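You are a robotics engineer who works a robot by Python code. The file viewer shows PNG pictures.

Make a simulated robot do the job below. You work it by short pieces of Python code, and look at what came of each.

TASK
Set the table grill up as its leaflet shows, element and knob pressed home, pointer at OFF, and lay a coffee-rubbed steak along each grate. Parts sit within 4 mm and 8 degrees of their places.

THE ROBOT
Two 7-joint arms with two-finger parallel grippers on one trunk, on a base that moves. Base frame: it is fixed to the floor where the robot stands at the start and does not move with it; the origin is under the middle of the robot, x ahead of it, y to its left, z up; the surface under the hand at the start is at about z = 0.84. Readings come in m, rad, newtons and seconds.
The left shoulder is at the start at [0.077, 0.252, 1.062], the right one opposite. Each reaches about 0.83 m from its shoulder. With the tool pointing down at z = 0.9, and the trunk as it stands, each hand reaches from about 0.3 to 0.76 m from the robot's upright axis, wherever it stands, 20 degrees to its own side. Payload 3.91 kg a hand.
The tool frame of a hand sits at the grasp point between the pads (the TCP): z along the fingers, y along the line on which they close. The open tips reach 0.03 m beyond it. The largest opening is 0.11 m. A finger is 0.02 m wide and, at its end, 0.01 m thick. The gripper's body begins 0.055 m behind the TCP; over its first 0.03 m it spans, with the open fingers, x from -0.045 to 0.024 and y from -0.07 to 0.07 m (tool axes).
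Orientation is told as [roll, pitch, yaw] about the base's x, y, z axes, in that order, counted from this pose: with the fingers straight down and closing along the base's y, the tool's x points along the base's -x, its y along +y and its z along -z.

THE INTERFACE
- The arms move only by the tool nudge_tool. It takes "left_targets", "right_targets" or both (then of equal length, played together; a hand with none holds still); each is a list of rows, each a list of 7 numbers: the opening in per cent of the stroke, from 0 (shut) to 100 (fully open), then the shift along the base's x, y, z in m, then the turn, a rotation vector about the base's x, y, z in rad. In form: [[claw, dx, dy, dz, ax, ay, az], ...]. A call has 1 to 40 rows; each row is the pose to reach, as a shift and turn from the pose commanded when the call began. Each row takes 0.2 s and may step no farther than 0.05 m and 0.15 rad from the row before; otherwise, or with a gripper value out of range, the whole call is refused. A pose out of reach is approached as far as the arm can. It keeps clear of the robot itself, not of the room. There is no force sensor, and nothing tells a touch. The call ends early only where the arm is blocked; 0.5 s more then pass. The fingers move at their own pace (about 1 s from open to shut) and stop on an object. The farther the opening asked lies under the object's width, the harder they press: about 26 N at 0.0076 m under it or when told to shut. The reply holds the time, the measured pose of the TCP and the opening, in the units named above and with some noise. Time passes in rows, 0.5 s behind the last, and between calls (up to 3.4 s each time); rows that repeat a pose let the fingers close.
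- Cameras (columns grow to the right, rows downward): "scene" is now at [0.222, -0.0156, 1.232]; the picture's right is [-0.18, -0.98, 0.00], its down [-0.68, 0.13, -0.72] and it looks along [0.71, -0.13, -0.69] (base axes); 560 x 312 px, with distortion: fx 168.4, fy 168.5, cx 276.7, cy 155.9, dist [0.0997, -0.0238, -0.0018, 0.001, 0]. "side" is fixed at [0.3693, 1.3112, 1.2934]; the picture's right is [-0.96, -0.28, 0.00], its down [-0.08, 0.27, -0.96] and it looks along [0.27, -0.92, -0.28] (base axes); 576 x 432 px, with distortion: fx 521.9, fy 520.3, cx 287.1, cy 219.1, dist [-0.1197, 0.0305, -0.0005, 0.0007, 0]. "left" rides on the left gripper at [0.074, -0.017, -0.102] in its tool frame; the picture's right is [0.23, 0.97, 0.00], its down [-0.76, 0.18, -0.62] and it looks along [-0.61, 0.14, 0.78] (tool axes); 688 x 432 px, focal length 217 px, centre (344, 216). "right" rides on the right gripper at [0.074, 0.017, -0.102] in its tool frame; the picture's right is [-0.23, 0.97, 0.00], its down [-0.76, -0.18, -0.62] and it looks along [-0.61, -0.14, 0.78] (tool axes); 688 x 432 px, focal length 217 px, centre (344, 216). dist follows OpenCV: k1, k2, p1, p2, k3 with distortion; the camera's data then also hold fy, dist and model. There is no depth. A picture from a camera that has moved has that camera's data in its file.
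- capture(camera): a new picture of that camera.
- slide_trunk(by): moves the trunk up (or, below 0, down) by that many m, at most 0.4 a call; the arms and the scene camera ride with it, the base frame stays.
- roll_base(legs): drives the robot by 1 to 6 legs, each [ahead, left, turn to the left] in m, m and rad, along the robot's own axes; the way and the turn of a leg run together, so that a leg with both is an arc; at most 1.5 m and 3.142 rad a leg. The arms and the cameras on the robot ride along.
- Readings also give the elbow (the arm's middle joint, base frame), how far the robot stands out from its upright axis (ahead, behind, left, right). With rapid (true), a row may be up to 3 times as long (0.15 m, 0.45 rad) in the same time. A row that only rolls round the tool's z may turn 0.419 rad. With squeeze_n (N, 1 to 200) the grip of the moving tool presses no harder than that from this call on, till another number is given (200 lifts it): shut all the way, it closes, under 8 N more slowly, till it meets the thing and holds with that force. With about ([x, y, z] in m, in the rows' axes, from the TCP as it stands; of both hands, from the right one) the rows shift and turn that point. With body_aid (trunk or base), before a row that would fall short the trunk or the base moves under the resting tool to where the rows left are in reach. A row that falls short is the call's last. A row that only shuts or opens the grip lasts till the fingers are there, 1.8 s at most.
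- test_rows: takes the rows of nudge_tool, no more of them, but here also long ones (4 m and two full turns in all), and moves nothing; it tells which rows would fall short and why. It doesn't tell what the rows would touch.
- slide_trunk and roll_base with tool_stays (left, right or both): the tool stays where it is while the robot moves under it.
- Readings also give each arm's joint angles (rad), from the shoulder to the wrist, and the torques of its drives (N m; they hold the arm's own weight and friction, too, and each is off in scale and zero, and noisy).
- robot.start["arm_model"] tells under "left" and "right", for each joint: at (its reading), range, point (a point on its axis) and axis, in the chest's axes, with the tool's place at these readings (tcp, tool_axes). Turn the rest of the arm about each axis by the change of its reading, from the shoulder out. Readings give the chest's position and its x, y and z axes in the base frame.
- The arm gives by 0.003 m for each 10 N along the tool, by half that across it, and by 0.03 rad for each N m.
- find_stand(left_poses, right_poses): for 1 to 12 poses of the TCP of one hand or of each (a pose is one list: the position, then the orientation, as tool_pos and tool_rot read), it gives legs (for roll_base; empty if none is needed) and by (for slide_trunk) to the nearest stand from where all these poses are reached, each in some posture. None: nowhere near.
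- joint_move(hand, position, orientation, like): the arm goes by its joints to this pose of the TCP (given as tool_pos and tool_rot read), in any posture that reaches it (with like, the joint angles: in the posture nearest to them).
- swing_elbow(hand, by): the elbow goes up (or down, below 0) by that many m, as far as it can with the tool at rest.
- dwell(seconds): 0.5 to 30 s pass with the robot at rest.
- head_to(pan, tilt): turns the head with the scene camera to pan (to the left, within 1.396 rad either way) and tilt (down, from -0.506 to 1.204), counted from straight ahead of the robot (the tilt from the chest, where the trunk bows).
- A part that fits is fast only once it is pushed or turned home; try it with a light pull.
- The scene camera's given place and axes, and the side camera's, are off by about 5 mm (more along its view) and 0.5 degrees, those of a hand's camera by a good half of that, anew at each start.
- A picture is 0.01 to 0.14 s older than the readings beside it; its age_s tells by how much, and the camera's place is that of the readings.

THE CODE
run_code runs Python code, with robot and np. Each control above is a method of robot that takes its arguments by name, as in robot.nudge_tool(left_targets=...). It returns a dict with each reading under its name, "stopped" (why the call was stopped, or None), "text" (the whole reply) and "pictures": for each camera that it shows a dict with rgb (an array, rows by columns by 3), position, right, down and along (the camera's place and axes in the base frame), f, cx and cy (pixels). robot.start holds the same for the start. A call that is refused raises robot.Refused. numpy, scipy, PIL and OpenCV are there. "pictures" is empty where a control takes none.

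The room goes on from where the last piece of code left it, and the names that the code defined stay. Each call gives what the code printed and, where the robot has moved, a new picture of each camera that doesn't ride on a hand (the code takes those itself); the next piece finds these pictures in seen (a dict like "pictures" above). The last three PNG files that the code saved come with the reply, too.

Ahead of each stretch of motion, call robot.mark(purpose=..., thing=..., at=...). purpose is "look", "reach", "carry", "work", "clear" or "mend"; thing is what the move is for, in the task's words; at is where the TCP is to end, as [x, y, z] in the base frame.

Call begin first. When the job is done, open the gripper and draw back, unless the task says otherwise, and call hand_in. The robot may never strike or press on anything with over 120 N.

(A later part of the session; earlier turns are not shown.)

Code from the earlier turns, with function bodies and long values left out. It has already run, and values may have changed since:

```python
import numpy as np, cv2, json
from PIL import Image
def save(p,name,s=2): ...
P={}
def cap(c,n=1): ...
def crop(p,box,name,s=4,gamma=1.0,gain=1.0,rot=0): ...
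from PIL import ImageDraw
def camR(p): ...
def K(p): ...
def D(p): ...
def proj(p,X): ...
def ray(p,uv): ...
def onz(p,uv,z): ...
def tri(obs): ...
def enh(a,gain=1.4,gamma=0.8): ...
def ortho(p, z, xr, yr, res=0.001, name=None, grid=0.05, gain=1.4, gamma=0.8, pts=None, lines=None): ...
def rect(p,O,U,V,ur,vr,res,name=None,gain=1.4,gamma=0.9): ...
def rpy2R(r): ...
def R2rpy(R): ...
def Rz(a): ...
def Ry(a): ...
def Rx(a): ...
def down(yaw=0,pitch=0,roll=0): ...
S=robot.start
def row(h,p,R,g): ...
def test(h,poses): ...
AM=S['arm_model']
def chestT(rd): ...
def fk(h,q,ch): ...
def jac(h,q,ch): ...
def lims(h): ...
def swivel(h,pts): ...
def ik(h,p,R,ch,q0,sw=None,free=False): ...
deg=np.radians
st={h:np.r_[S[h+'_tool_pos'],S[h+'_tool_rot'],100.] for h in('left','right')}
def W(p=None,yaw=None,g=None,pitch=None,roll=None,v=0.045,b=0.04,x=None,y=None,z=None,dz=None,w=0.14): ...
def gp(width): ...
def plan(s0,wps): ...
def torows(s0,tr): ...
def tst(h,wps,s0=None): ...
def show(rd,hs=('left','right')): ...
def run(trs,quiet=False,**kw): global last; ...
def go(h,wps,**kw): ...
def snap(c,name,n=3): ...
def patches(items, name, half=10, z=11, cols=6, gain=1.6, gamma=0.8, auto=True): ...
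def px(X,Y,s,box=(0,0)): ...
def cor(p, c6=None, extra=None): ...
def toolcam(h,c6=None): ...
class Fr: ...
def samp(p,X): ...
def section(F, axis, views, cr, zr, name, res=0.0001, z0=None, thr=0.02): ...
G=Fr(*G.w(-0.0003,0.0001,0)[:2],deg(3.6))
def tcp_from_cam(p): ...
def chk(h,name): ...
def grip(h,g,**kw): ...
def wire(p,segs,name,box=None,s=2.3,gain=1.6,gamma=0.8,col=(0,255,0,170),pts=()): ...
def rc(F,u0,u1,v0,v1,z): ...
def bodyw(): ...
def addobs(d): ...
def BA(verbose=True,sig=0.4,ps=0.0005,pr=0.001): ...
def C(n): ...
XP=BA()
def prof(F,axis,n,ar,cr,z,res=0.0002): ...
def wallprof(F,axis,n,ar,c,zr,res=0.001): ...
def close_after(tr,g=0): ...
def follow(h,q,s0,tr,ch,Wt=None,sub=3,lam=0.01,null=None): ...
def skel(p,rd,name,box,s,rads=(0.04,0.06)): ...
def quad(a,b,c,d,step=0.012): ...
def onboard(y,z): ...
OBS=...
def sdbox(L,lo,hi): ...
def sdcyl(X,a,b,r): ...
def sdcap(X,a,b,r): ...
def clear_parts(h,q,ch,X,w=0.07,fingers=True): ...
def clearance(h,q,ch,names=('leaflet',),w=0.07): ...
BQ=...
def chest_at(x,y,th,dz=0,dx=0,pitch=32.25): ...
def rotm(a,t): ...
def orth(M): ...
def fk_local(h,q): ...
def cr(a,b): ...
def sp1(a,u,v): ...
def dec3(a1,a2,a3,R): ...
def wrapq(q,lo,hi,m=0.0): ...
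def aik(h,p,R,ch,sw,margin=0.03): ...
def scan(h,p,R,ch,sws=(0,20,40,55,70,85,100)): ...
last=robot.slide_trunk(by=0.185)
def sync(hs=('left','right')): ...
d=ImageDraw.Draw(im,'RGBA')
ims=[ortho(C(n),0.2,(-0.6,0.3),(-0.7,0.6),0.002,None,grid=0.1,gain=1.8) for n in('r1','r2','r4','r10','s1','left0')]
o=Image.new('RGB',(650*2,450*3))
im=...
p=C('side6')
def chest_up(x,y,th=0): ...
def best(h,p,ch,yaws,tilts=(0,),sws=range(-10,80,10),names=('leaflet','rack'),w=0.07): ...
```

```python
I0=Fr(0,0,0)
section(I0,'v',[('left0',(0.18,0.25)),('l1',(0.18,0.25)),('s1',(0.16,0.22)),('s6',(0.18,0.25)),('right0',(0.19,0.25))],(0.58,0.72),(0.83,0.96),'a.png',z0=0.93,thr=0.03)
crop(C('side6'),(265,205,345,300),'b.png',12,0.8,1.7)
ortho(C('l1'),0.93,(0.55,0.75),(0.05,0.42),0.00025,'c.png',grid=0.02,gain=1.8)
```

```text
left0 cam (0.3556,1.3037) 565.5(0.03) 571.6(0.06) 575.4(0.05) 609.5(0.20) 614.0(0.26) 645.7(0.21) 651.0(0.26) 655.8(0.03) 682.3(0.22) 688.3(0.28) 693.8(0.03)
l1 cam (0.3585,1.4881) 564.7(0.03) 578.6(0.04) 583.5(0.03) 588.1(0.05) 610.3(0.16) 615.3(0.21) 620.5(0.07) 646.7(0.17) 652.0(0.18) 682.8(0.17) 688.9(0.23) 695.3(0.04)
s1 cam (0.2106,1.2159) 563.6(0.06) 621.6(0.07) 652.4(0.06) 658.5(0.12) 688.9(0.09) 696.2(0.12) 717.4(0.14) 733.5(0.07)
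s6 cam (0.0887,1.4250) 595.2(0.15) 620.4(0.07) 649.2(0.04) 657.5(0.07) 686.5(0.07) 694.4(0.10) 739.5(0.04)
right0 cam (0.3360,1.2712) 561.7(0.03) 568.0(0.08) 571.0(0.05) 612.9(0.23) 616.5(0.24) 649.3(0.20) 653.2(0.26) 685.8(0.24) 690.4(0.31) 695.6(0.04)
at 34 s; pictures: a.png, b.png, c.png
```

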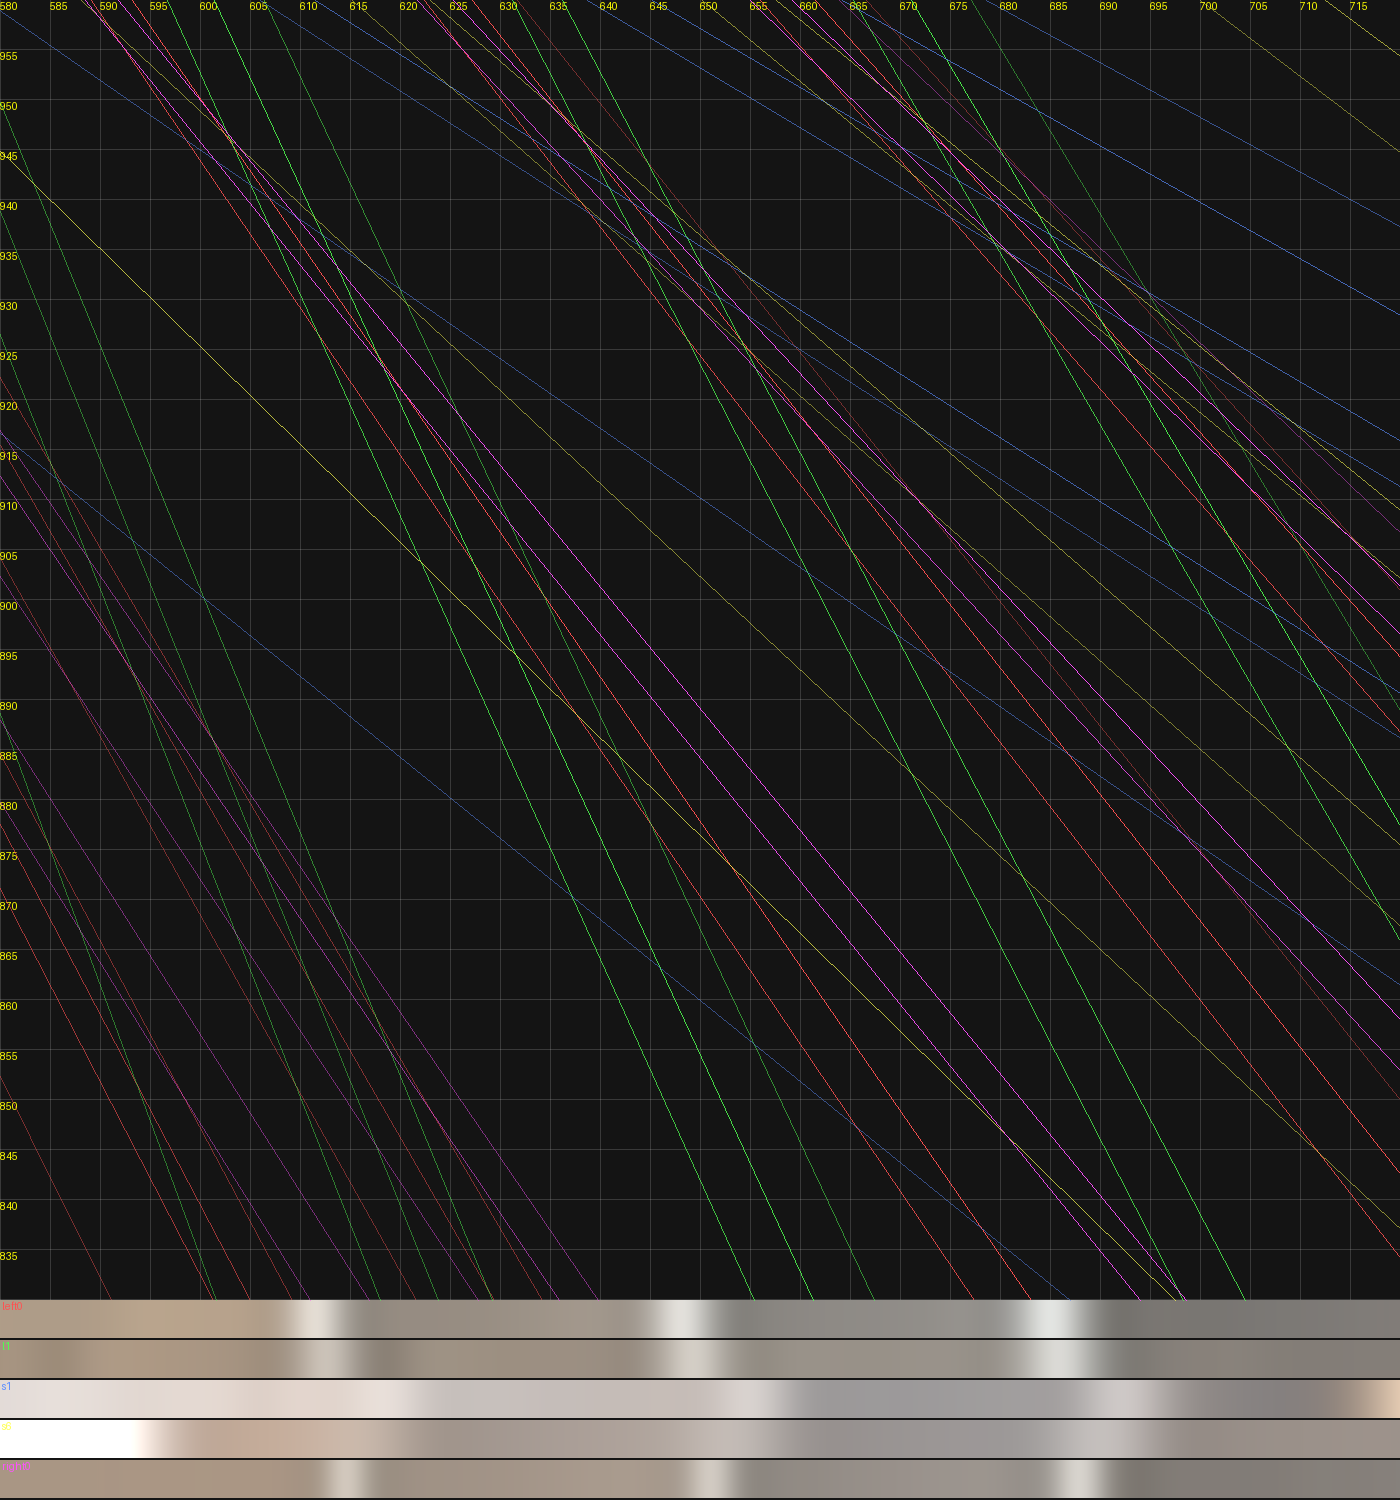

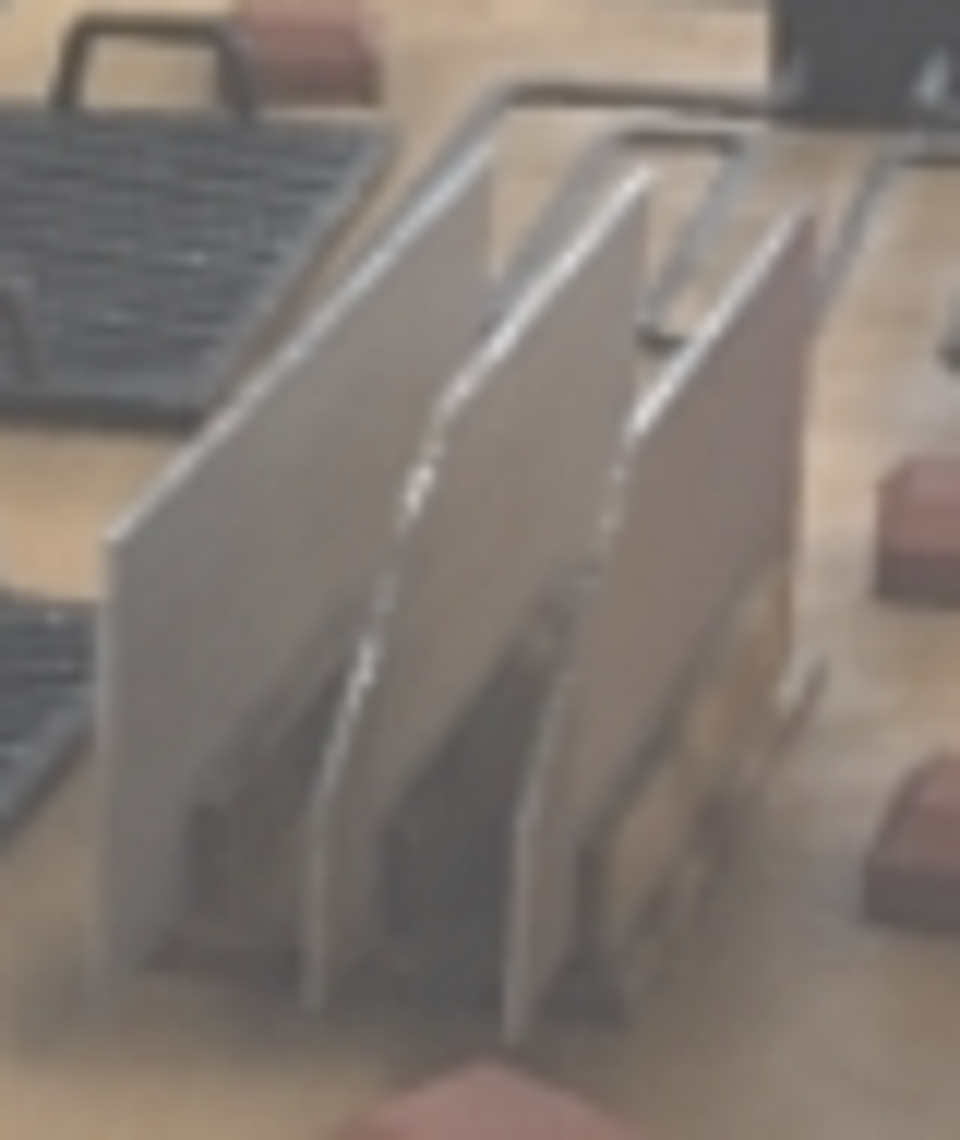

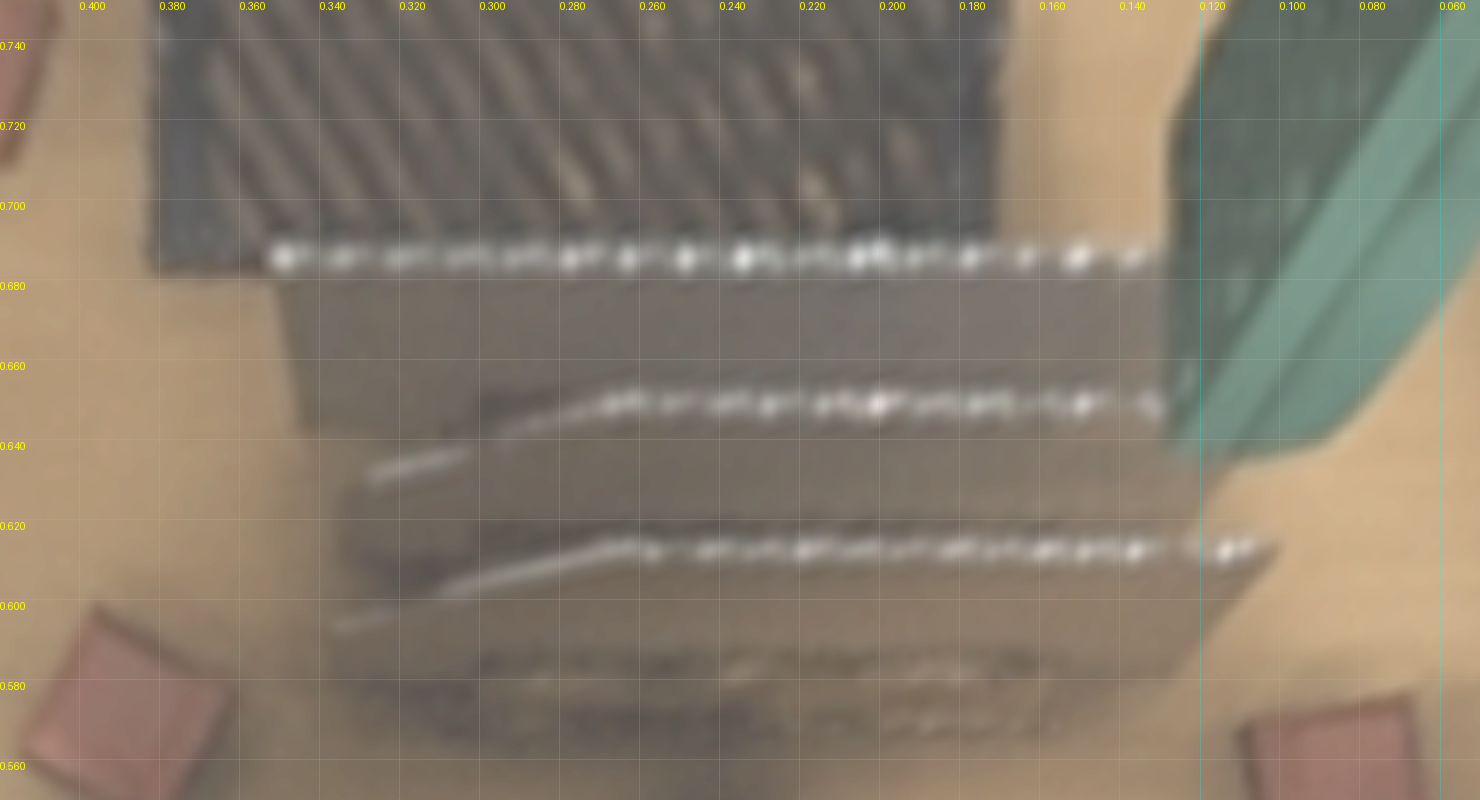

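```python
def sideshield(x): return np.vstack([quad((x,0.10,0.846),(x,0.268,0.846),(x,0.268,0.937),(x,0.10,0.937),0.012),quad((x,0.268,0.846),(x,0.338,0.846),(x,0.338,0.885),(x,0.268,0.937),0.012)])
OBS['rack']=np.vstack([sideshield(0.608),sideshield(0.645),quad((0.681,0.085,0.846),(0.681,0.351,0.846),(0.681,0.351,0.937),(0.681,0.085,0.937),0.012)])
def jac(h,q,ch):
    p,R,pts,axs=fk(h,q,ch);d=p-pts
    J=np.array([axs[:,1]*d[:,2]-axs[:,2]*d[:,1],axs[:,2]*d[:,0]-axs[:,0]*d[:,2],axs[:,0]*d[:,1]-axs[:,1]*d[:,0],axs[:,0],axs[:,1],axs[:,2]]);return p,R,J,pts
def sim(h,q,s0,wps,ch,names=('leaflet',),w=0.07,sub=1):
    tr=plan(s0,wps) if isinstance(wps,list) else wps;qs,err=follow(h,q,s0,tr,ch,sub=sub);lo,hi=lims(h)
    cl=[clearance(h,x,ch,names,w) for x in qs];i=int(np.argmin([c[0] for c in cl]));m=np.minimum(qs-lo,hi-qs);j=np.unravel_index(m.argmin(),m.shape)
    txt='clear %.0f %s/%s at %s | end clear %.0f sw %.0f | j%d margin %.2f | err %.1f'%(cl[i][0]*1000,cl[i][1],cl[i][2],np.round(tr[i][:3],2),cl[-1][0]*1000,np.degrees(swivel(h,fk(h,qs[-1],ch)[2])),j[1]+1,m.min(),err.max()*1000)
    return qs[-1],tr[-1],txt,cl[i][0]
PK={(i,j):(u,v) for i,u in enumerate((-0.058,0.058)) for j,v in enumerate((0.0945,0.032,-0.032,-0.0945))}
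YAWP={1:188,2:182,3:182,4:189,5:149,6:153,7:160}
def via(a,b,z):
    return [W((0.545,0.0 if min(a[1],b[1])<0 else 0.04,z),b=0.08)]
def seqsim(stand,sw0,order,br=-1,verbose=True,zt=1.02):
    ch=chest_up(*stand);k=order[0][0];s=np.r_[*BQ[k][:2],1.2,0,0,deg(YAWP[k]),60]
    qs=[q for q in aik('left',s[:3],down(s[5]),ch,deg(sw0)) if q[1]<np.pi/2 and np.sign(q[5])==br]
    if not qs: print('no start');return
    q=qs[0];res=[]
    if verbose: print(q)
    for n,(k,pk) in enumerate(order):
        b=np.r_[BQ[k][:2],0.8735];pp=G.w(*PK[pk],0.893)
        w=[W(z=0.8735)] if n==0 else [W(z=0.98),W((0.53,-0.02,zt),b=0.08,yaw=deg(120))]+([W((max(b[0],0.55),b[1]-0.04,zt+0.01),yaw=deg(YAWP[k]),b=0.04)] if b[0]<0.54 else [])+[W((b[0],b[1],zt-0.02),yaw=deg(YAWP[k])),W(z=0.8735)]
        q,s,t,c=sim('left',q,s,w,ch);res.append(c)
        if verbose: print(' pick',k,t,'q7 %.2f'%q[6])
        w=[W(z=zt-0.02)]+([W((max(b[0],0.55),b[1]-0.04,zt+0.01),b=0.04)] if b[0]<0.54 else [])+[W((0.53,-0.02,zt),b=0.08,yaw=deg(120)),W((pp[0],pp[1],0.98),yaw=deg(93.6)),W(z=0.893)]
        q,s,t,c=sim('left',q,s,w,ch);res.append(c)
        if verbose: print(' place',pk,t,'q7 %.2f'%q[6])
    print(stand,sw0,np.round(np.array(res)*1000))
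order=[(1,(0,0)),(2,(1,0)),(3,(0,1)),(4,(1,1)),(5,(0,2)),(6,(1,2)),(7,(0,3))]
import time;t0=time.time()
seqsim((0.13,0,-25),45,order);print(time.time()-t0)
seqsim((0.13,-0.05,-25),45,order,verbose=False)
seqsim((0.13,0,-35),45,order,verbose=False)
```

```text
no start
0.0023956298828125
no start
no start
at 34 s; pictures: none, as the robot has not moved
```

```python
ch=chest_up(0.13,0,-25)
for z in(1.2,1.0,0.8735):
    print(z)
    for sw in range(0,80,10): print('  ',sw,[np.round(q,2).tolist() for q in aik('left',[0.579,0.058,z],down(deg(188)),ch,deg(sw)) if q[5]<0])
for sw in(20,30):
    seqsim((0.13,0,-25),sw,order)
```

```text
1.2
   0 [[2.04, 0.92, -1.56, 1.99, 1.87, -1.74, -1.47], [-1.1, 2.22, 1.58, 1.99, 1.87, -1.74, -1.47]]
   10 [[2.27, 0.9, -1.84, 1.99, 1.95, -1.59, -1.52], [-0.87, 2.24, 1.3, 1.99, 1.95, -1.59, -1.52]]
   20 [[2.47, 0.84, -2.1, 1.99, 2.04, -1.46, -1.58], [-0.67, 2.3, 1.04, 1.99, 2.04, -1.46, -1.58]]
   30 [[2.64, 0.76, -2.32, 1.99, 2.14, -1.33, -1.65], [-0.51, 2.38, 0.82, 1.99, 2.14, -1.33, -1.65]]
   40 [[2.76, 0.66, -2.5, 1.99, 2.26, -1.2, -1.75], [-0.38, 2.49, 0.64, 1.99, 2.26, -1.2, -1.75]]
   50 []
   60 []
   70 []
1.0
   0 [[1.54, 0.95, -1.58, 2.06, 1.41, -1.49, -1.45]]
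   10 [[1.78, 0.92, -1.87, 2.06, 1.49, -1.34, -1.43]]
   20 [[1.99, 0.86, -2.13, 2.06, 1.57, -1.18, -1.42]]
   30 [[2.16, 0.77, -2.35, 2.06, 1.66, -1.03, -1.43], [-0.98, 2.37, 0.79, 2.06, 1.66, -1.03, -1.43]]
   40 [[2.28, 0.66, -2.53, 2.06, 1.75, -0.87, -1.46], [-0.86, 2.48, 0.61, 2.06, 1.75, -0.87, -1.46]]
   50 []
   60 []
   70 []
0.8735
   0 [[1.25, 0.87, -1.59, 1.89, 1.16, -1.32, -1.49]]
   10 [[1.46, 0.85, -1.86, 1.89, 1.24, -1.18, -1.44]]
   20 [[1.65, 0.8, -2.1, 1.89, 1.31, -1.04, -1.39]]
   30 [[1.8, 0.72, -2.31, 1.89, 1.39, -0.9, -1.35]]
   40 [[1.91, 0.62, -2.5, 1.89, 1.46, -0.75, -1.32]]
   50 []
   60 []
   70 []
[ 2.472  0.844 -2.097  1.991  2.04  -1.457 -1.578]
 pick 1 clear 97 leaflet/upper at [0.58 0.06 0.87] | end clear 97 sw 33 | j3 margin 0.19 | err 0.0 q7 -1.34
 place (0, 0) clear -9 leaflet/fore at [ 0.34 -0.    0.89] | end clear -9 sw 26 | j4 margin 0.06 | err 0.0 q7 -1.94
 pick 2 clear 5 leaflet/fore at [ 0.34 -0.    0.92] | end clear 45 sw 33 | j3 margin 0.03 | err 0.0 q7 -1.32
 place (1, 0) clear 24 leaflet/fore at [0.46 0.01 0.89] | end clear 24 sw 31 | j3 margin 0.03 | err 0.0 q7 -2.45
 pick 3 clear 36 leaflet/wrist at [0.46 0.01 0.92] | end clear 63 sw 29 | j3 margin 0.05 | err 0.0 q7 -1.71
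 place (0, 1) clear 38 leaflet/fore at [ 0.35 -0.06  0.89] | end clear 38 sw 25 | j3 margin 0.06 | err 0.0 q7 -2.05
 pick 4 clear -7 leaflet/fore at [0.5  0.3  0.98] | end clear -2 sw 23 | j3 margin 0.07 | err 0.1 q7 -1.78
 place (1, 1) clear -3 leaflet/fore at [0.5 0.3 0.9] | end clear 47 sw 20 | j4 margin 0.08 | err 0.0 q7 -2.54
 pick 5 clear 48 leaflet/hand at [0.54 0.07 1.02] | end clear 113 sw 69 | j7 margin 0.08 | err 49.3 q7 -2.92
 place (0, 2) clear -52 leaflet/upper at [ 0.35 -0.13  0.89] | end clear -52 sw -30 | j7 margin 0.08 | err 100.4 q7 -2.53
 pick 6 clear -46 leaflet/upper at [ 0.35 -0.13  0.92] | end clear 50 sw 32 | j6 margin 0.08 | err 167.2 q7 -2.89
 place (1, 2) clear 17 leaflet/hand at [ 0.47 -0.12  0.89] | end clear 17 sw 29 | j7 margin 0.02 | err 264.5 q7 -2.75
 pick 7 clear 19 leaflet/hand at [ 0.47 -0.12  0.92] | end clear 96 sw 26 | j7 margin 0.09 | err 171.2 q7 -2.92
 place (0, 3) clear 31 leaflet/hand at [ 0.35 -0.19  0.89] | end clear 31 sw 21 | j1 margin 0.02 | err 247.4 q7 -2.56
(0.13, 0, -25) 20 [ 97.  -9.   5.  24.  36.  38.  -7.  -3.  48. -52. -46.  17.  19.  31.]
[ 2.635  0.76  -2.318  1.991  2.141 -1.325 -1.655]
 pick 1 clear 102 leaflet/fore at [0.58 0.06 0.87] | end clear 102 sw 43 | j3 margin 0.02 | err 0.0 q7 -1.32
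 place (0, 0) clear 3 leaflet/fore at [ 0.34 -0.    0.89] | end clear 3 sw 34 | j3 margin 0.03 | err 0.0 q7 -1.86
 pick 2 clear 16 leaflet/fore at [ 0.34 -0.    0.92] | end clear 45 sw 33 | j3 margin 0.02 | err 0.0 q7 -1.31
 place (1, 0) clear 24 leaflet/fore at [0.46 0.01 0.89] | end clear 24 sw 31 | j3 margin 0.03 | err 0.0 q7 -2.45
 pick 3 clear 36 leaflet/wrist at [0.46 0.01 0.92] | end clear 63 sw 29 | j3 margin 0.04 | err 0.0 q7 -1.71
 place (0, 1) clear 39 leaflet/fore at [ 0.35 -0.06  0.89] | end clear 39 sw 25 | j3 margin 0.05 | err 0.0 q7 -2.05
 pick 4 clear -8 leaflet/fore at [0.5  0.3  0.98] | end clear -2 sw 23 | j3 margin 0.06 | err 0.1 q7 -1.78
 place (1, 1) clear -3 leaflet/fore at [0.5 0.3 0.9] | end clear 48 sw 20 | j4 margin 0.08 | err 0.0 q7 -2.54
 pick 5 clear 48 leaflet/hand at [0.54 0.07 1.02] | end clear 96 sw 51 | j7 margin 0.02 | err 67.7 q7 -2.98
 place (0, 2) clear -44 leaflet/upper at [ 0.35 -0.13  0.89] | end clear -44 sw -28 | j7 margin 0.02 | err 77.9 q7 -2.50
 pick 6 clear -44 leaflet/upper at [0.66 0.5  0.87] | end clear -44 sw -14 | j7 margin 0.03 | err 229.6 q7 -2.97
 place (1, 2) clear -58 leaflet/upper at [0.65 0.45 1.  ] | end clear 32 sw -3 | j7 margin 0.00 | err 635.8 q7 -2.69
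 pick 7 clear 39 leaflet/upper at [ 0.47 -0.12  0.92] | end clear 58 sw 15 | j7 margin 0.09 | err 110.4 q7 -2.92
 place (0, 3) clear 60 leaflet/elbow at [0.79 0.45 0.9 ] | end clear 61 sw 13 | j7 margin 0.03 | err 108.2 q7 -2.36
(0.13, 0, -25) 30 [102.   3.  16.  24.  36.  39.  -8.  -3.  48. -44. -44. -58.  39.  60.]
at 34 s; pictures: none, as the robot has not moved
```

```python
def clear_parts(h,q,ch,X,w=0.07,fingers=True):
    t,R,pts,axs=fk(h,q,ch);wr=pts[5];n=(pts[4]-wr)/np.linalg.norm(pts[4]-wr);L=(X-t)@R;sy=1 if h=='right' else -1
    d={'wrist':sdcap(X,wr,wr+n*0.05,0.047),'fore':sdcyl(X,wr+n*0.065,wr+n*0.18,0.067),'fore2':sdcap(X,wr+n*0.18,pts[3],0.057),'elbow':sdcap(X,pts[3],pts[3],0.068),'upper':sdcap(X,pts[1],pts[3],0.06),
       'hand':np.minimum(np.minimum(sdbox(L,(-0.027,-0.07,-0.115),(0.027,0.07,-0.055)),sdbox(L,(-0.045,-0.022,-0.115),(0,0.022,-0.055))),sdcyl(X,t-R[:,2]*0.11,wr,0.042)),'cam':sdcap(L,np.array([0.03,0,-0.125]),np.array([0.083,0.02*sy,-0.113]),0.025)}
    if fingers: d['finger']=sdbox(np.c_[L[:,0],np.abs(L[:,1]),L[:,2]],(-0.011,w/2,-0.055),(0.011,w/2+0.016,0.03))
    return {k:v.min() for k,v in d.items()}
# pitch>0: the wrist leans away from the camera's side
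def tcp_for(xy,zlow,yaw,pitch):
    R=down(yaw,pitch);c=np.array([xy[0],xy[1],zlow+0.01*abs(np.sin(pitch))]);return c-R[:,2]*0.03+np.r_[R[:2,2],0]*0.003
print(down(0,deg(15))[:,2],down(deg(-86),deg(15))[:,2])
YAWP={1:8,2:2,3:2,4:9,5:-31,6:-27,7:-20};TILT={1:0,2:15,3:15,4:15,5:0,6:0,7:0}
def to_pick(k,z0=0.985,zt=1.02):
    b=tcp_for(BQ[k][:2],0.8425,deg(YAWP[k]),deg(TILT[k]));kw=dict(yaw=deg(YAWP[k]),pitch=deg(TILT[k]))
    w=[W(z=z0),W((0.54,-0.05,zt),b=0.08,yaw=deg(-50))]
    if k!=1: w+=[W((max(b[0],0.56),b[1]-0.05,zt+0.01),b=0.04,**kw)]
    return w+[W((b[0],b[1],zt-0.03),**kw),W(z=b[2])]
def to_place(k,pk,zt=1.02):
    b=tcp_for(BQ[k][:2],0.8425,deg(YAWP[k]),deg(TILT[k]));pp=tcp_for(G.w(*PK[pk],0),0.8625,deg(-86.4),deg(TILT[k]))
    w=[W(z=zt-0.03)]
    if k!=1: w+=[W((max(b[0],0.56),b[1]-0.05,zt+0.01),b=0.04)]
    return w+[W((0.54,-0.05,zt),b=0.08,yaw=deg(-50)),W((pp[0],pp[1],0.98),yaw=deg(-86.4)),W(z=pp[2])]
def seqsim(stand,sw0,order,verbose=True):
    ch=chest_up(*stand);k=order[0][0];b=tcp_for(BQ[k][:2],0.8425,deg(YAWP[k]),deg(TILT[k]));s=np.r_[b[:2],1.25,0,deg(TILT[k]),deg(YAWP[k]),60]
    qs=[q for q in aik('left',s[:3],rpy2R(s[3:6]),ch,deg(sw0)) if q[1]<np.pi/2 and q[5]<0]
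    if not qs: print('no start');return
    q=qs[0];res=[];nm=('leaflet','rack')
    if verbose: print(q)
    for n,(k,pk) in enumerate(order):
        q,s,t,c=sim('left',q,s,[W(z=b[2])] if n==0 else to_pick(k),ch,nm,0.062);res.append(c)
        if verbose: print(' pick',k,t,'q7 %.2f'%q[6],'leaflet %.0f'%(1000*clearance('left',q,ch)[0]))
        q,s,t,c=sim('left',q,s,to_place(k,pk),ch,('leaflet',));res.append(c)
        if verbose: print(' place',pk,t,'q7 %.2f'%q[6])
    print(stand,sw0,np.round(np.array(res)*1000))
order=[(2,(1,0)),(3,(0,1)),(4,(1,1)),(1,(0,3)),(5,(0,2)),(6,(1,3)),(7,(1,2))]
seqsim((0.13,0,-25),15,order)
seqsim((0.13,0,-25),5,order,False)
seqsim((0.13,0.03,-25),15,order,False)
seqsim((0.13,0.03,-20),15,order,False)
```

```text
[-0.259  0.    -0.966] [-0.018  0.258 -0.966]
[ 2.914  1.066 -2.415  2.098  2.376 -1.654  1.284]
 pick 2 clear 26 leaflet/cam at [0.51 0.16 0.98] | end clear 29 sw 36 | j3 margin 0.02 | err 0.0 q7 1.38 leaflet 53
 place (1, 0) clear 20 leaflet/cam at [ 0.46 -0.    0.96] | end clear 40 sw 32 | j3 margin 0.03 | err 0.1 q7 0.56
 pick 3 clear -6 rack/hand at [0.55 0.23 0.87] | end clear -6 sw 33 | j3 margin 0.03 | err 0.0 q7 1.08 leaflet 89
 place (0, 1) clear 68 leaflet/cam at [0.55 0.23 0.98] | end clear 81 sw 29 | j3 margin 0.04 | err 0.0 q7 0.86
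 pick 4 clear 26 leaflet/fore at [0.5  0.3  0.94] | end clear 38 sw 25 | j3 margin 0.03 | err 0.1 q7 1.10 leaflet 38
 place (1, 1) clear 32 leaflet/fore at [0.5  0.3  0.94] | end clear 82 sw 25 | j3 margin 0.08 | err 0.0 q7 0.49
 pick 1 clear 8 rack/hand at [0.58 0.06 0.87] | end clear 8 sw 31 | j3 margin 0.22 | err 0.0 q7 1.80 leaflet 94
 place (0, 3) clear 66 leaflet/cam at [0.56 0.01 1.  ] | end clear 86 sw 24 | j3 margin 0.23 | err 0.0 q7 0.80
 pick 5 clear 5 leaflet/fore2 at [0.6  0.4  0.94] | end clear 31 sw 21 | j3 margin 0.03 | err 0.1 q7 0.09 leaflet 32
 place (0, 2) clear 27 leaflet/fore2 at [0.6 0.4 0.9] | end clear 75 sw 22 | j3 margin 0.12 | err 0.1 q7 0.94
 pick 6 clear 48 leaflet/fore2 at [0.66 0.5  0.94] | end clear 66 sw 31 | j3 margin 0.08 | err 0.1 q7 -0.28 leaflet 66
 place (1, 3) clear 51 leaflet/cam at [0.56 0.03 1.02] | end clear 75 sw 20 | j3 margin 0.15 | err 0.1 q7 0.44
 pick 7 clear 56 rack/finger at [0.61 0.08 1.02] | end clear 61 sw 40 | j3 margin 0.38 | err 0.1 q7 -0.41 leaflet 61
 place (1, 2) clear 66 leaflet/cam at [ 0.56 -0.01  1.02] | end clear 85 sw 23 | j3 margin 0.35 | err 0.1 q7 0.54
(0.13, 0, -25) 15 [26. 20. -6. 68. 26. 32.  8. 66.  5. 27. 48. 51. 56. 66.]
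(0.13, 0, -25) 5 [26. 20. -6. 68. 26. 32.  8. 66.  5. 27. 48. 51. 56. 66.]
(0.13, 0.03, -25) 15 [26. 20. -6. 68. 31. 32.  8. 66. 23. 43. 52. 51. 56. 66.]
(0.13, 0.03, -20) 15 [26. 20. -6. 62. 31. 32.  8. 66. 31. 46. 52. 51. 56. 66.]
at 34 s; pictures: none, as the robot has not moved
```

```python
def roll_to(x,y,th,**kw):
    global last
    x0,y0,h0=last['robot x, y, heading'];d=deg(th)-h0;sc=np.sinc(d/2/np.pi)
    a=Rz(-(h0+d/2))[:2,:2]@np.array([x-x0,y-y0])/sc
    last=robot.roll_base(legs=[[float(a[0]),float(a[1]),float(d)]],**kw);print('leg',a,d,'->',last['robot x, y, heading'],np.degrees(last['robot x, y, heading'][2]),'stopped',last['stopped'],'t',last['t'],'out',last['stands out'])
    extra=[k for k in last if k not in S]
    if extra: print({k:last[k] for k in extra})
    sync()
robot.mark(purpose="reach", thing="briquette nearest the leaflet's edge", at=[0.515,0.16,0.874])
roll_to(0.13,0.03,-20);print(last['text'])
snap('left','l2',6);snap('side','side7',3)
crop(P['l2'],(0,0,688,432),'a.png',2.3,0.8,1.5)
crop(P['side7'],(330,0,576,432),'b.png',3,0.8,1.8)
```

```text
leg [0.122 0.053] -0.3470658503988659 -> [0.1299, 0.0273, -0.348] -19.938931270552647 stopped None t 35.6 out [0.511, 0.28, 0.501, 0.501]
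left fk [0.6421, 0.1824, 1.3862] read [0.6416, 0.1832, 1.3853] [ -0.172   0.057 -19.538]
right fk [0.4626, -0.2553, 1.1155] read [0.4627, -0.2554, 1.115] [  -0.172    0.115 -196.191]
t: 35.6
left_tool_pos: [0.6416, 0.1832, 1.3853]
left_tool_rot: [-0.003, 0.001, -0.341]
left_gripper_width: 0.11
left_joint angles: [-0.297, 2.55, 0.695, 1.361, 2.412, -1.724, 0.424]
left_joint torques: [13.71, 6.03, 5.83, -5.04, -0.01, -0.19, 0.05]
left_elbow: [0.4126, 0.3791, 1.506]
right_tool_pos: [0.4627, -0.2554, 1.115]
right_tool_rot: [-0.003, 0.002, 2.859]
right_gripper_width: 0.05
right_joint angles: [1.763, 0.674, -1.485, 1.916, -1.494, 1.665, 1.187]
right_joint torques: [17.19, 0.68, 6.36, 1.01, 0.03, 0.23, -0.03]
right_elbow: [0.2503, -0.474, 1.2746]
trunk travel left (down, up): [-0.51, 0.004]
robot x, y, heading: [0.1299, 0.0273, -0.348]
stands out: [0.511, 0.28, 0.501, 0.501]
chest position: [0.1165, 0.0345, 1.2593]
chest axes: [[0.9318, -0.3348, -0.1403], [0.3382, 0.9411, 0.0002], [0.132, -0.0476, 0.9901]]
head pan, tilt: [-0.248, 0.949]
at 36 s; pictures: scene, side, a.png, b.png
```

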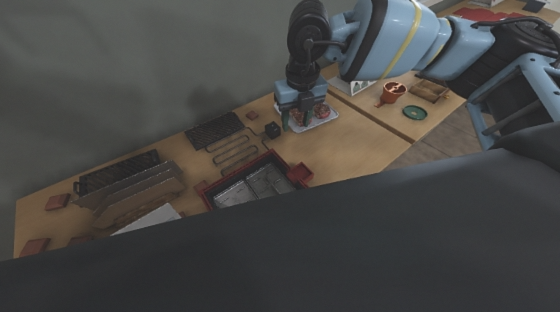

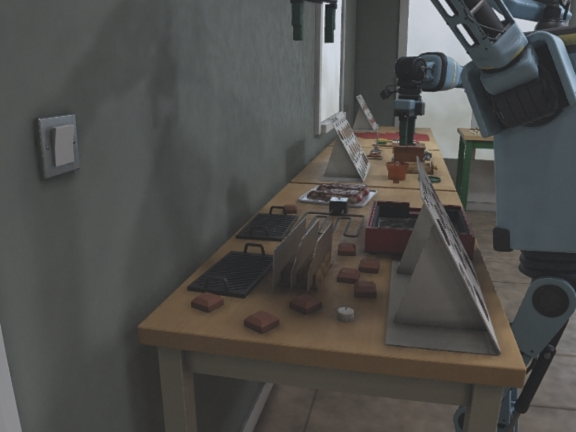

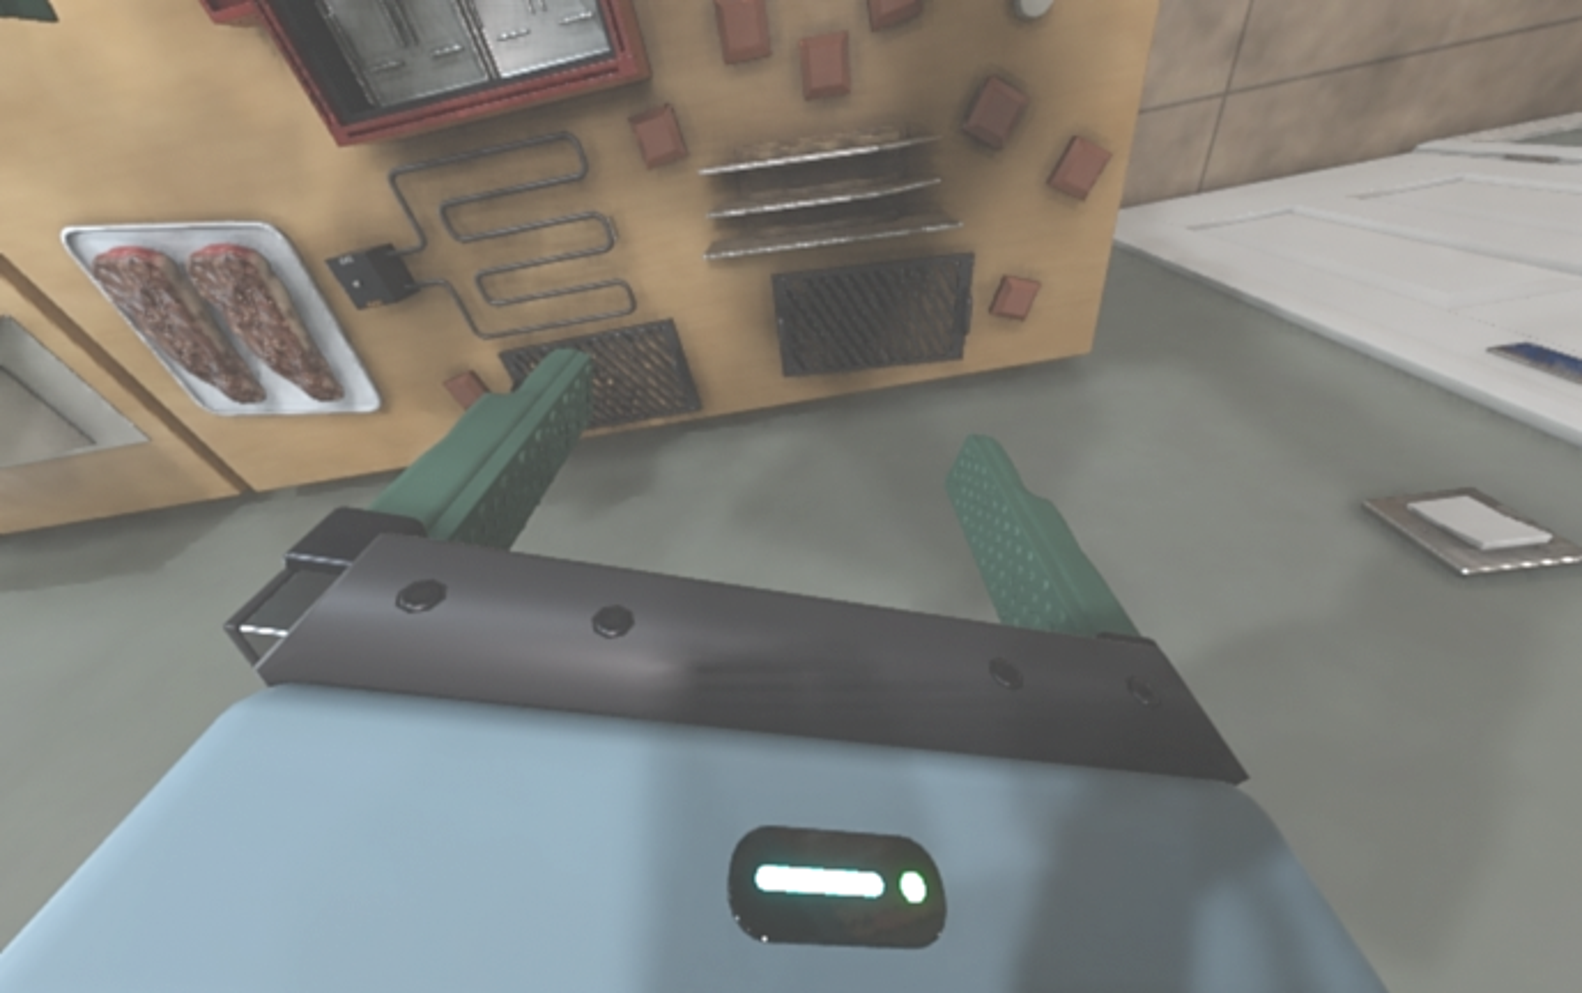

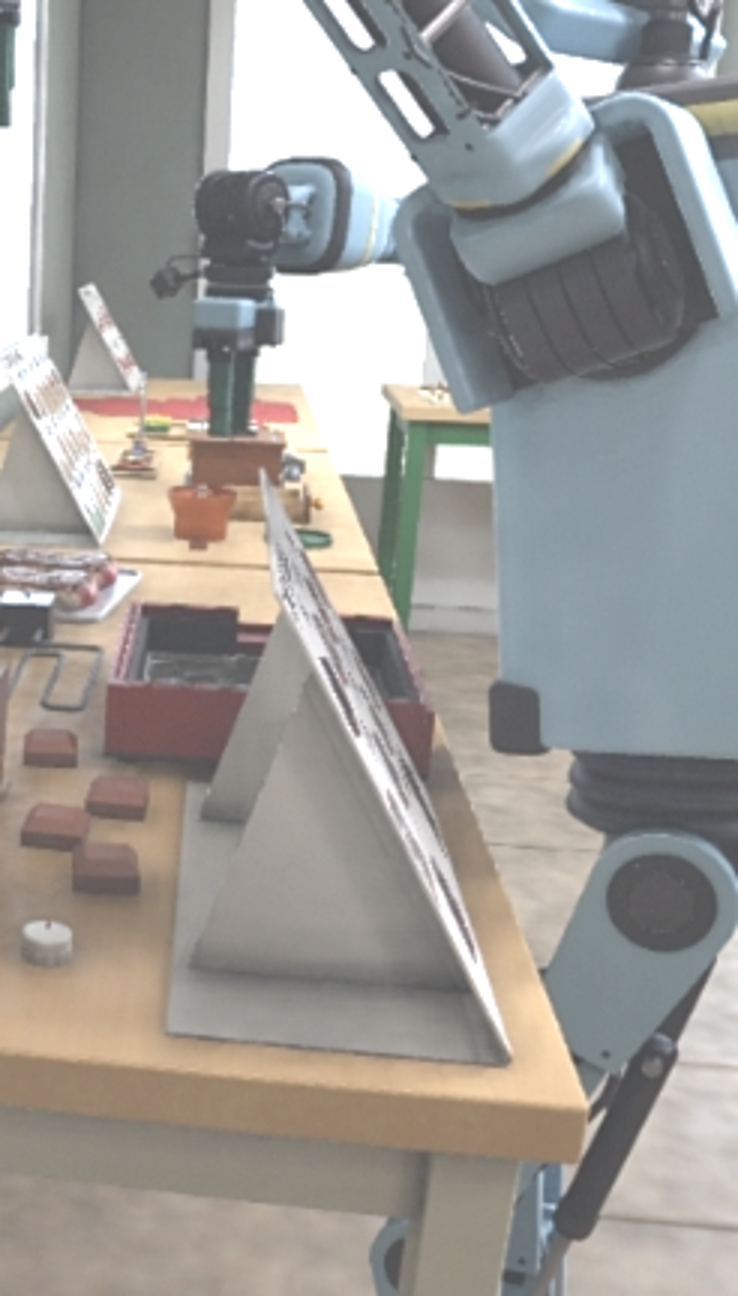

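```python
vs=('l1','l2','r10');cand={k:XP[k] for k in('BBL','BBR','boxFR','boxBL','shaft','SBR')}
PC={(k,n):np.round(proj(C(n),X),1) for k,X in cand.items() for n in vs}
patches([(k+' '+n,P[n],PC[k,n]) for n in vs for k in cand],'a.png')
ch=chestT(last)
b=tcp_for(BQ[2][:2],0.8425,deg(2),deg(15));print(b)
for z in(1.25,1.2):
  for sw in(5,10,15,20,25,30): print(z,sw,[np.round(q,2).tolist() for q in aik('left',[0.54,0.16,z],down(deg(2),deg(15)),ch,deg(sw)) if q[5]<0 and q[1]<1.57])
q0=np.array(last['left_joint angles']);q1=[q for q in aik('left',[0.54,0.16,1.22],down(deg(2),deg(15)),ch,deg(15)) if q[5]<0 and q[1]<1.57][0]
for t in np.linspace(0,1,11):
    q=q0+(q1-q0)*t;p,R,pts,_=fk('left',q,ch);print(np.round(p,2),np.round(np.degrees(R2rpy(R))),np.round(pts[3],2),clearance('left',q,ch))
```

```text
[0.514 0.161 0.874]
1.25 5 [[2.31, 0.96, -1.77, 1.9, 2.24, -1.79, 1.37]]
1.25 10 [[2.42, 0.94, -1.92, 1.9, 2.28, -1.73, 1.32]]
1.25 15 [[2.52, 0.91, -2.06, 1.9, 2.32, -1.68, 1.27]]
1.25 20 [[2.61, 0.87, -2.18, 1.9, 2.36, -1.63, 1.22]]
1.25 25 [[2.7, 0.83, -2.3, 1.9, 2.41, -1.58, 1.17]]
1.25 30 [[2.77, 0.78, -2.4, 1.9, 2.46, -1.53, 1.11]]
1.2 5 [[2.19, 0.99, -1.77, 1.97, 2.15, -1.71, 1.38]]
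1.2 10 [[2.32, 0.97, -1.93, 1.97, 2.19, -1.65, 1.33]]
1.2 15 [[2.43, 0.94, -2.07, 1.97, 2.23, -1.59, 1.29]]
1.2 20 [[2.53, 0.91, -2.2, 1.97, 2.27, -1.53, 1.24]]
1.2 25 [[2.61, 0.86, -2.32, 1.97, 2.32, -1.48, 1.19]]
1.2 30 [[2.68, 0.81, -2.42, 1.97, 2.37, -1.42, 1.14]]
[0.64 0.18 1.39] [ -0.  -0. -20.] [0.41 0.38 1.51] (np.float64(0.17754268656820024), 'leaflet', 'upper')
[0.63 0.3  1.4 ] [-4. -4. -2.] [0.36 0.45 1.5 ] (np.float64(0.17754268656820024), 'leaflet', 'upper')
[0.61 0.39 1.38] [-12.  -2.  12.] [0.31 0.51 1.46] (np.float64(0.17754268656820024), 'leaflet', 'upper')
[0.59 0.44 1.33] [-21.   4.  20.] [0.29 0.55 1.41] (np.float64(0.17754268656820024), 'leaflet', 'upper')
[0.59 0.44 1.28] [-28.  12.  22.] [0.29 0.58 1.35] (np.float64(0.1762910726793469), 'leaflet', 'upper')
[0.59 0.4  1.23] [-33.  19.  18.] [0.32 0.58 1.3 ] (np.float64(0.14432387040403408), 'leaflet', 'upper')
[0.59 0.34 1.2 ] [-35.  24.  11.] [0.36 0.57 1.27] (np.float64(0.10686695631613458), 'leaflet', 'upper')
[0.59 0.27 1.2 ] [-33.  26.   4.] [0.4  0.54 1.26] (np.float64(0.0928511067014609), 'leaflet', 'elbow')
[0.57 0.21 1.2 ] [-25.  25.  -1.] [0.45 0.51 1.28] (np.float64(0.11098325284021365), 'leaflet', 'upper')
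[0.55 0.17 1.21] [-14.  21.  -1.] [0.47 0.48 1.33] (np.float64(0.13630328069755002), 'leaflet', 'upper')
[0.54 0.16 1.22] [-0. 15.  2.] [0.46 0.44 1.4 ] (np.float64(0.13970171902716294), 'leaflet', 'finger')
at 36 s; pictures: a.png
```

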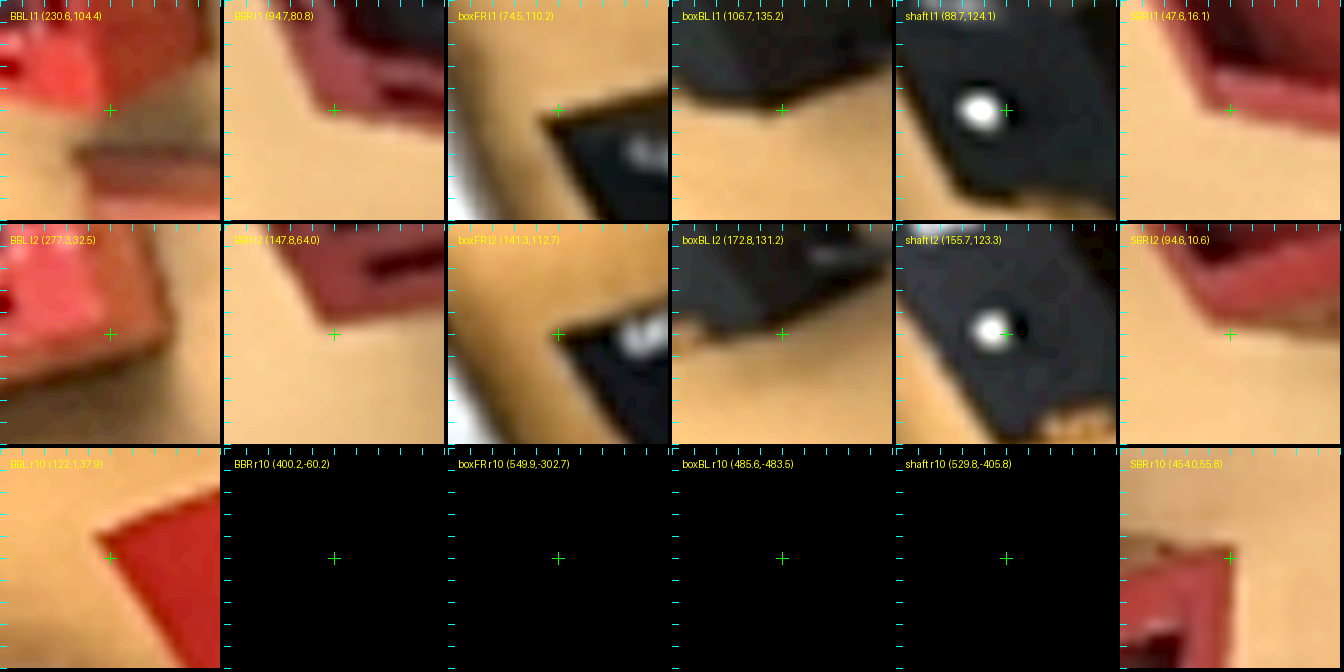

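```python
addobs({'BBL':{'l1':(-.6,.5),'l2':(-.3,-.4),'r10':(-1.6,-1.9)},'BBR':{'l1':(-1.3,.2),'l2':(-.7,-.5)},'boxFR':{'l1':(-1.8,.9),'l2':(-.5,.3)},'boxBL':{'l1':(-.6,.7)},'shaft':{'l1':(-2.4,0),'l2':(-1.4,-.4)},'SBR':{'l1':(-2.3,.1),'l2':(-1.7,-.8),'r10':(.7,-1.2)}})
XP=BA()
q1=[q for q in aik('left',[0.54,0.16,1.22],down(deg(2),deg(15)),ch,deg(17)) if q[5]<0 and q[1]<1.57][0]
try:
    last=robot.joint_move(hand='left',position=[0.54,0.16,1.22],orientation=[0,deg(15),deg(2)],like=[float(v) for v in q1])
    st['left'][:6]=[0.54,0.16,1.22,0,deg(15),deg(2)];show(last)
    p=chk('left','l3');crop(p,(0,0,688,432),'a.png',2.3,0.8,1.5)
except robot.Refused as e: print('refused',e)
```

```text
right mm [ 1.004 -0.918  0.307] deg [ 0.097  0.395 -0.067] sd [0.334 0.973 1.14 ] [0.109 0.081 0.067]
left mm [ 2.331 -0.83  -0.87 ] deg [0.107 0.286 0.208] sd [0.321 0.978 1.141] [0.125 0.088 0.083]
scene mm [2.536 0.552 0.958] deg [ 0.112  0.044 -0.352] sd [1.218 1.767 1.578] [0.197 0.134 0.134]
side mm [ 1.532 -3.252 -6.047] deg [-0.037 -0.103  0.048] sd [3.956 4.132 7.062] [0.168 0.157 0.35 ]
tip [ 9.629  0.885 30.086] cost 36.670455391981946
l1 world shift mm [-0.2  0.1 -0.2] [0.04 0.03 0.04] {}
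l2 world shift mm [ 0.1 -0.1 -0. ] [-0.02 -0.01 -0.  ] {}
left0 world shift mm [0.1 0.  0.1] [-0.01 -0.01 -0.01] {}
r1 world shift mm [ 0.9  0.  -0.1] [0.   0.02 0.03] {}
r10 world shift mm [-0.4  0.1 -0.2] [-0.03  0.   -0.  ] {}
r2 world shift mm [-0.1  0.2 -0. ] [-0.01 -0.01 -0.01] {}
r3 world shift mm [ 0.1  0.1 -0.4] [0.02 0.01 0.01] {}
r4 world shift mm [ 0.1 -0.4  0.3] [0.   0.03 0.01] {}
right0 world shift mm [-0.5 -0.   0.5] [ 0.02 -0.02 -0.02] {'boxBL': [0.6, -0.1]}
s1 world shift mm [-0. -0. -0.] [ 0.  0. -0.] {}
side0 world shift mm [-0.  0.  0.] [-0. -0.  0.] {'boxFL': [-0.8, 0.1]}
Fright0 [[0.6, 0.6], [0.1, -0.1]]
Fr1 [[0.1, -0.0], [-0.1, -0.3]]
Fr2 [[-0.8, -0.7], [-0.3, 0.6]]
Fleft0 [[-0.1, 0.3], [0.1, -0.4]]
SFR [0.3853, -0.3071, 0.8823] [0.5 0.4 1.5] [ -34.4 -213.5  882.3]
SBR [0.4549, -0.3032, 0.8823] [0.4 0.4 1.4] [  35.3 -214.   882.3]
BBR [0.5512, -0.2305, 0.915] [0.6 0.5 1.7] [ 136.  -147.5  915. ]
BFR [0.2856, -0.2473, 0.9074] [0.6 0.6 1.8] [-130.1 -147.6  907.4]
shaft [0.669, -0.3071, 0.8989] [1.  0.9 1.8] [ 248.7 -231.4  898.9]
T1a [0.4026, -0.4248, 0.8719] [0.6 0.5 1.6] [ -24.4 -332.1  871.9]
T1b [0.4536, -0.4218, 0.8723] [0.6 0.5 1.7] [  26.6 -332.3  872.3]
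T2a [0.4163, -0.6317, 0.873] [0.8 1.4 1.9] [ -23.8 -539.5  873. ]
T2b [0.4675, -0.6303, 0.8731] [0.7 1.7 2.1] [  27.4 -541.3  873.1]
BBL [0.5319, 0.0642, 0.9144] [0.5 0.5 1.5] [135.2 147.8 914.4]
boxFL [0.6422, -0.2832, 0.8896] [1.  0.8 1.9] [ 223.5 -205.8  889.6]
boxFR [0.6448, -0.3344, 0.8895] [0.9 1.  1.9] [ 222.9 -257.1  889.5]
boxBL [0.6973, -0.2819, 0.8884] [1.1 0.8 1.8] [ 278.6 -208.   888.4]
sockIn [0.4408, -0.2171, 0.8831] [0.4 0.5 1.6] [  26.7 -127.2  883.1]
rimF [0.3898, -0.2406, 0.9139] [0.4 0.4 1.4] [ -25.8 -147.5  913.9]
rimB [0.4421, -0.2376, 0.9145] [0.5 0.5 1.5] [  26.6 -147.7  914.5]
rimE [0.2936, -0.2468, 0.9136] [0.5 0.5 1.5] [-122.1 -147.7  913.6]
sockInF [0.3892, -0.2202, 0.8842] [0.4 0.4 1.5] [ -25.  -127.1  884.2]
left pos [0.54, 0.1594, 1.2195] rot [-0.2 15.1  2.1] w 0.11 err mm [ 0.  -0.6 -0.5] 
   q [ 2.473  0.941 -2.046  1.953  2.269 -1.637  1.293] elbow [0.4678, 0.4443, 1.3923] sw 14 tq [14.21, -3.06, 8.09, -1.89, 0.2, -0.32, 0.08]
right pos [0.4628, -0.2543, 1.1153] rot [ -0.2   0.  163.8] w 0.05 err mm [0.1 1.  0.1] 
   q [ 1.775  0.675 -1.48   1.925 -1.491  1.67   1.192] elbow [0.2548, -0.4772, 1.2707] sw -2 tq [18.69, 0.57, 6.41, 1.38, 0.1, 0.42, 0.04]
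t 43.3 stopped None base [0.13, 0.0273, -0.348] chest [0.1198, 0.035, 1.2568] [0.93, -0.3343, -0.1529]
l3 tcp by camera [0.5414, 0.1613, 1.221] [-0.15 15.14  1.93] minus cmd mm [1.4 1.3 1. ]
at 43 s; pictures: scene, side, a.png
```

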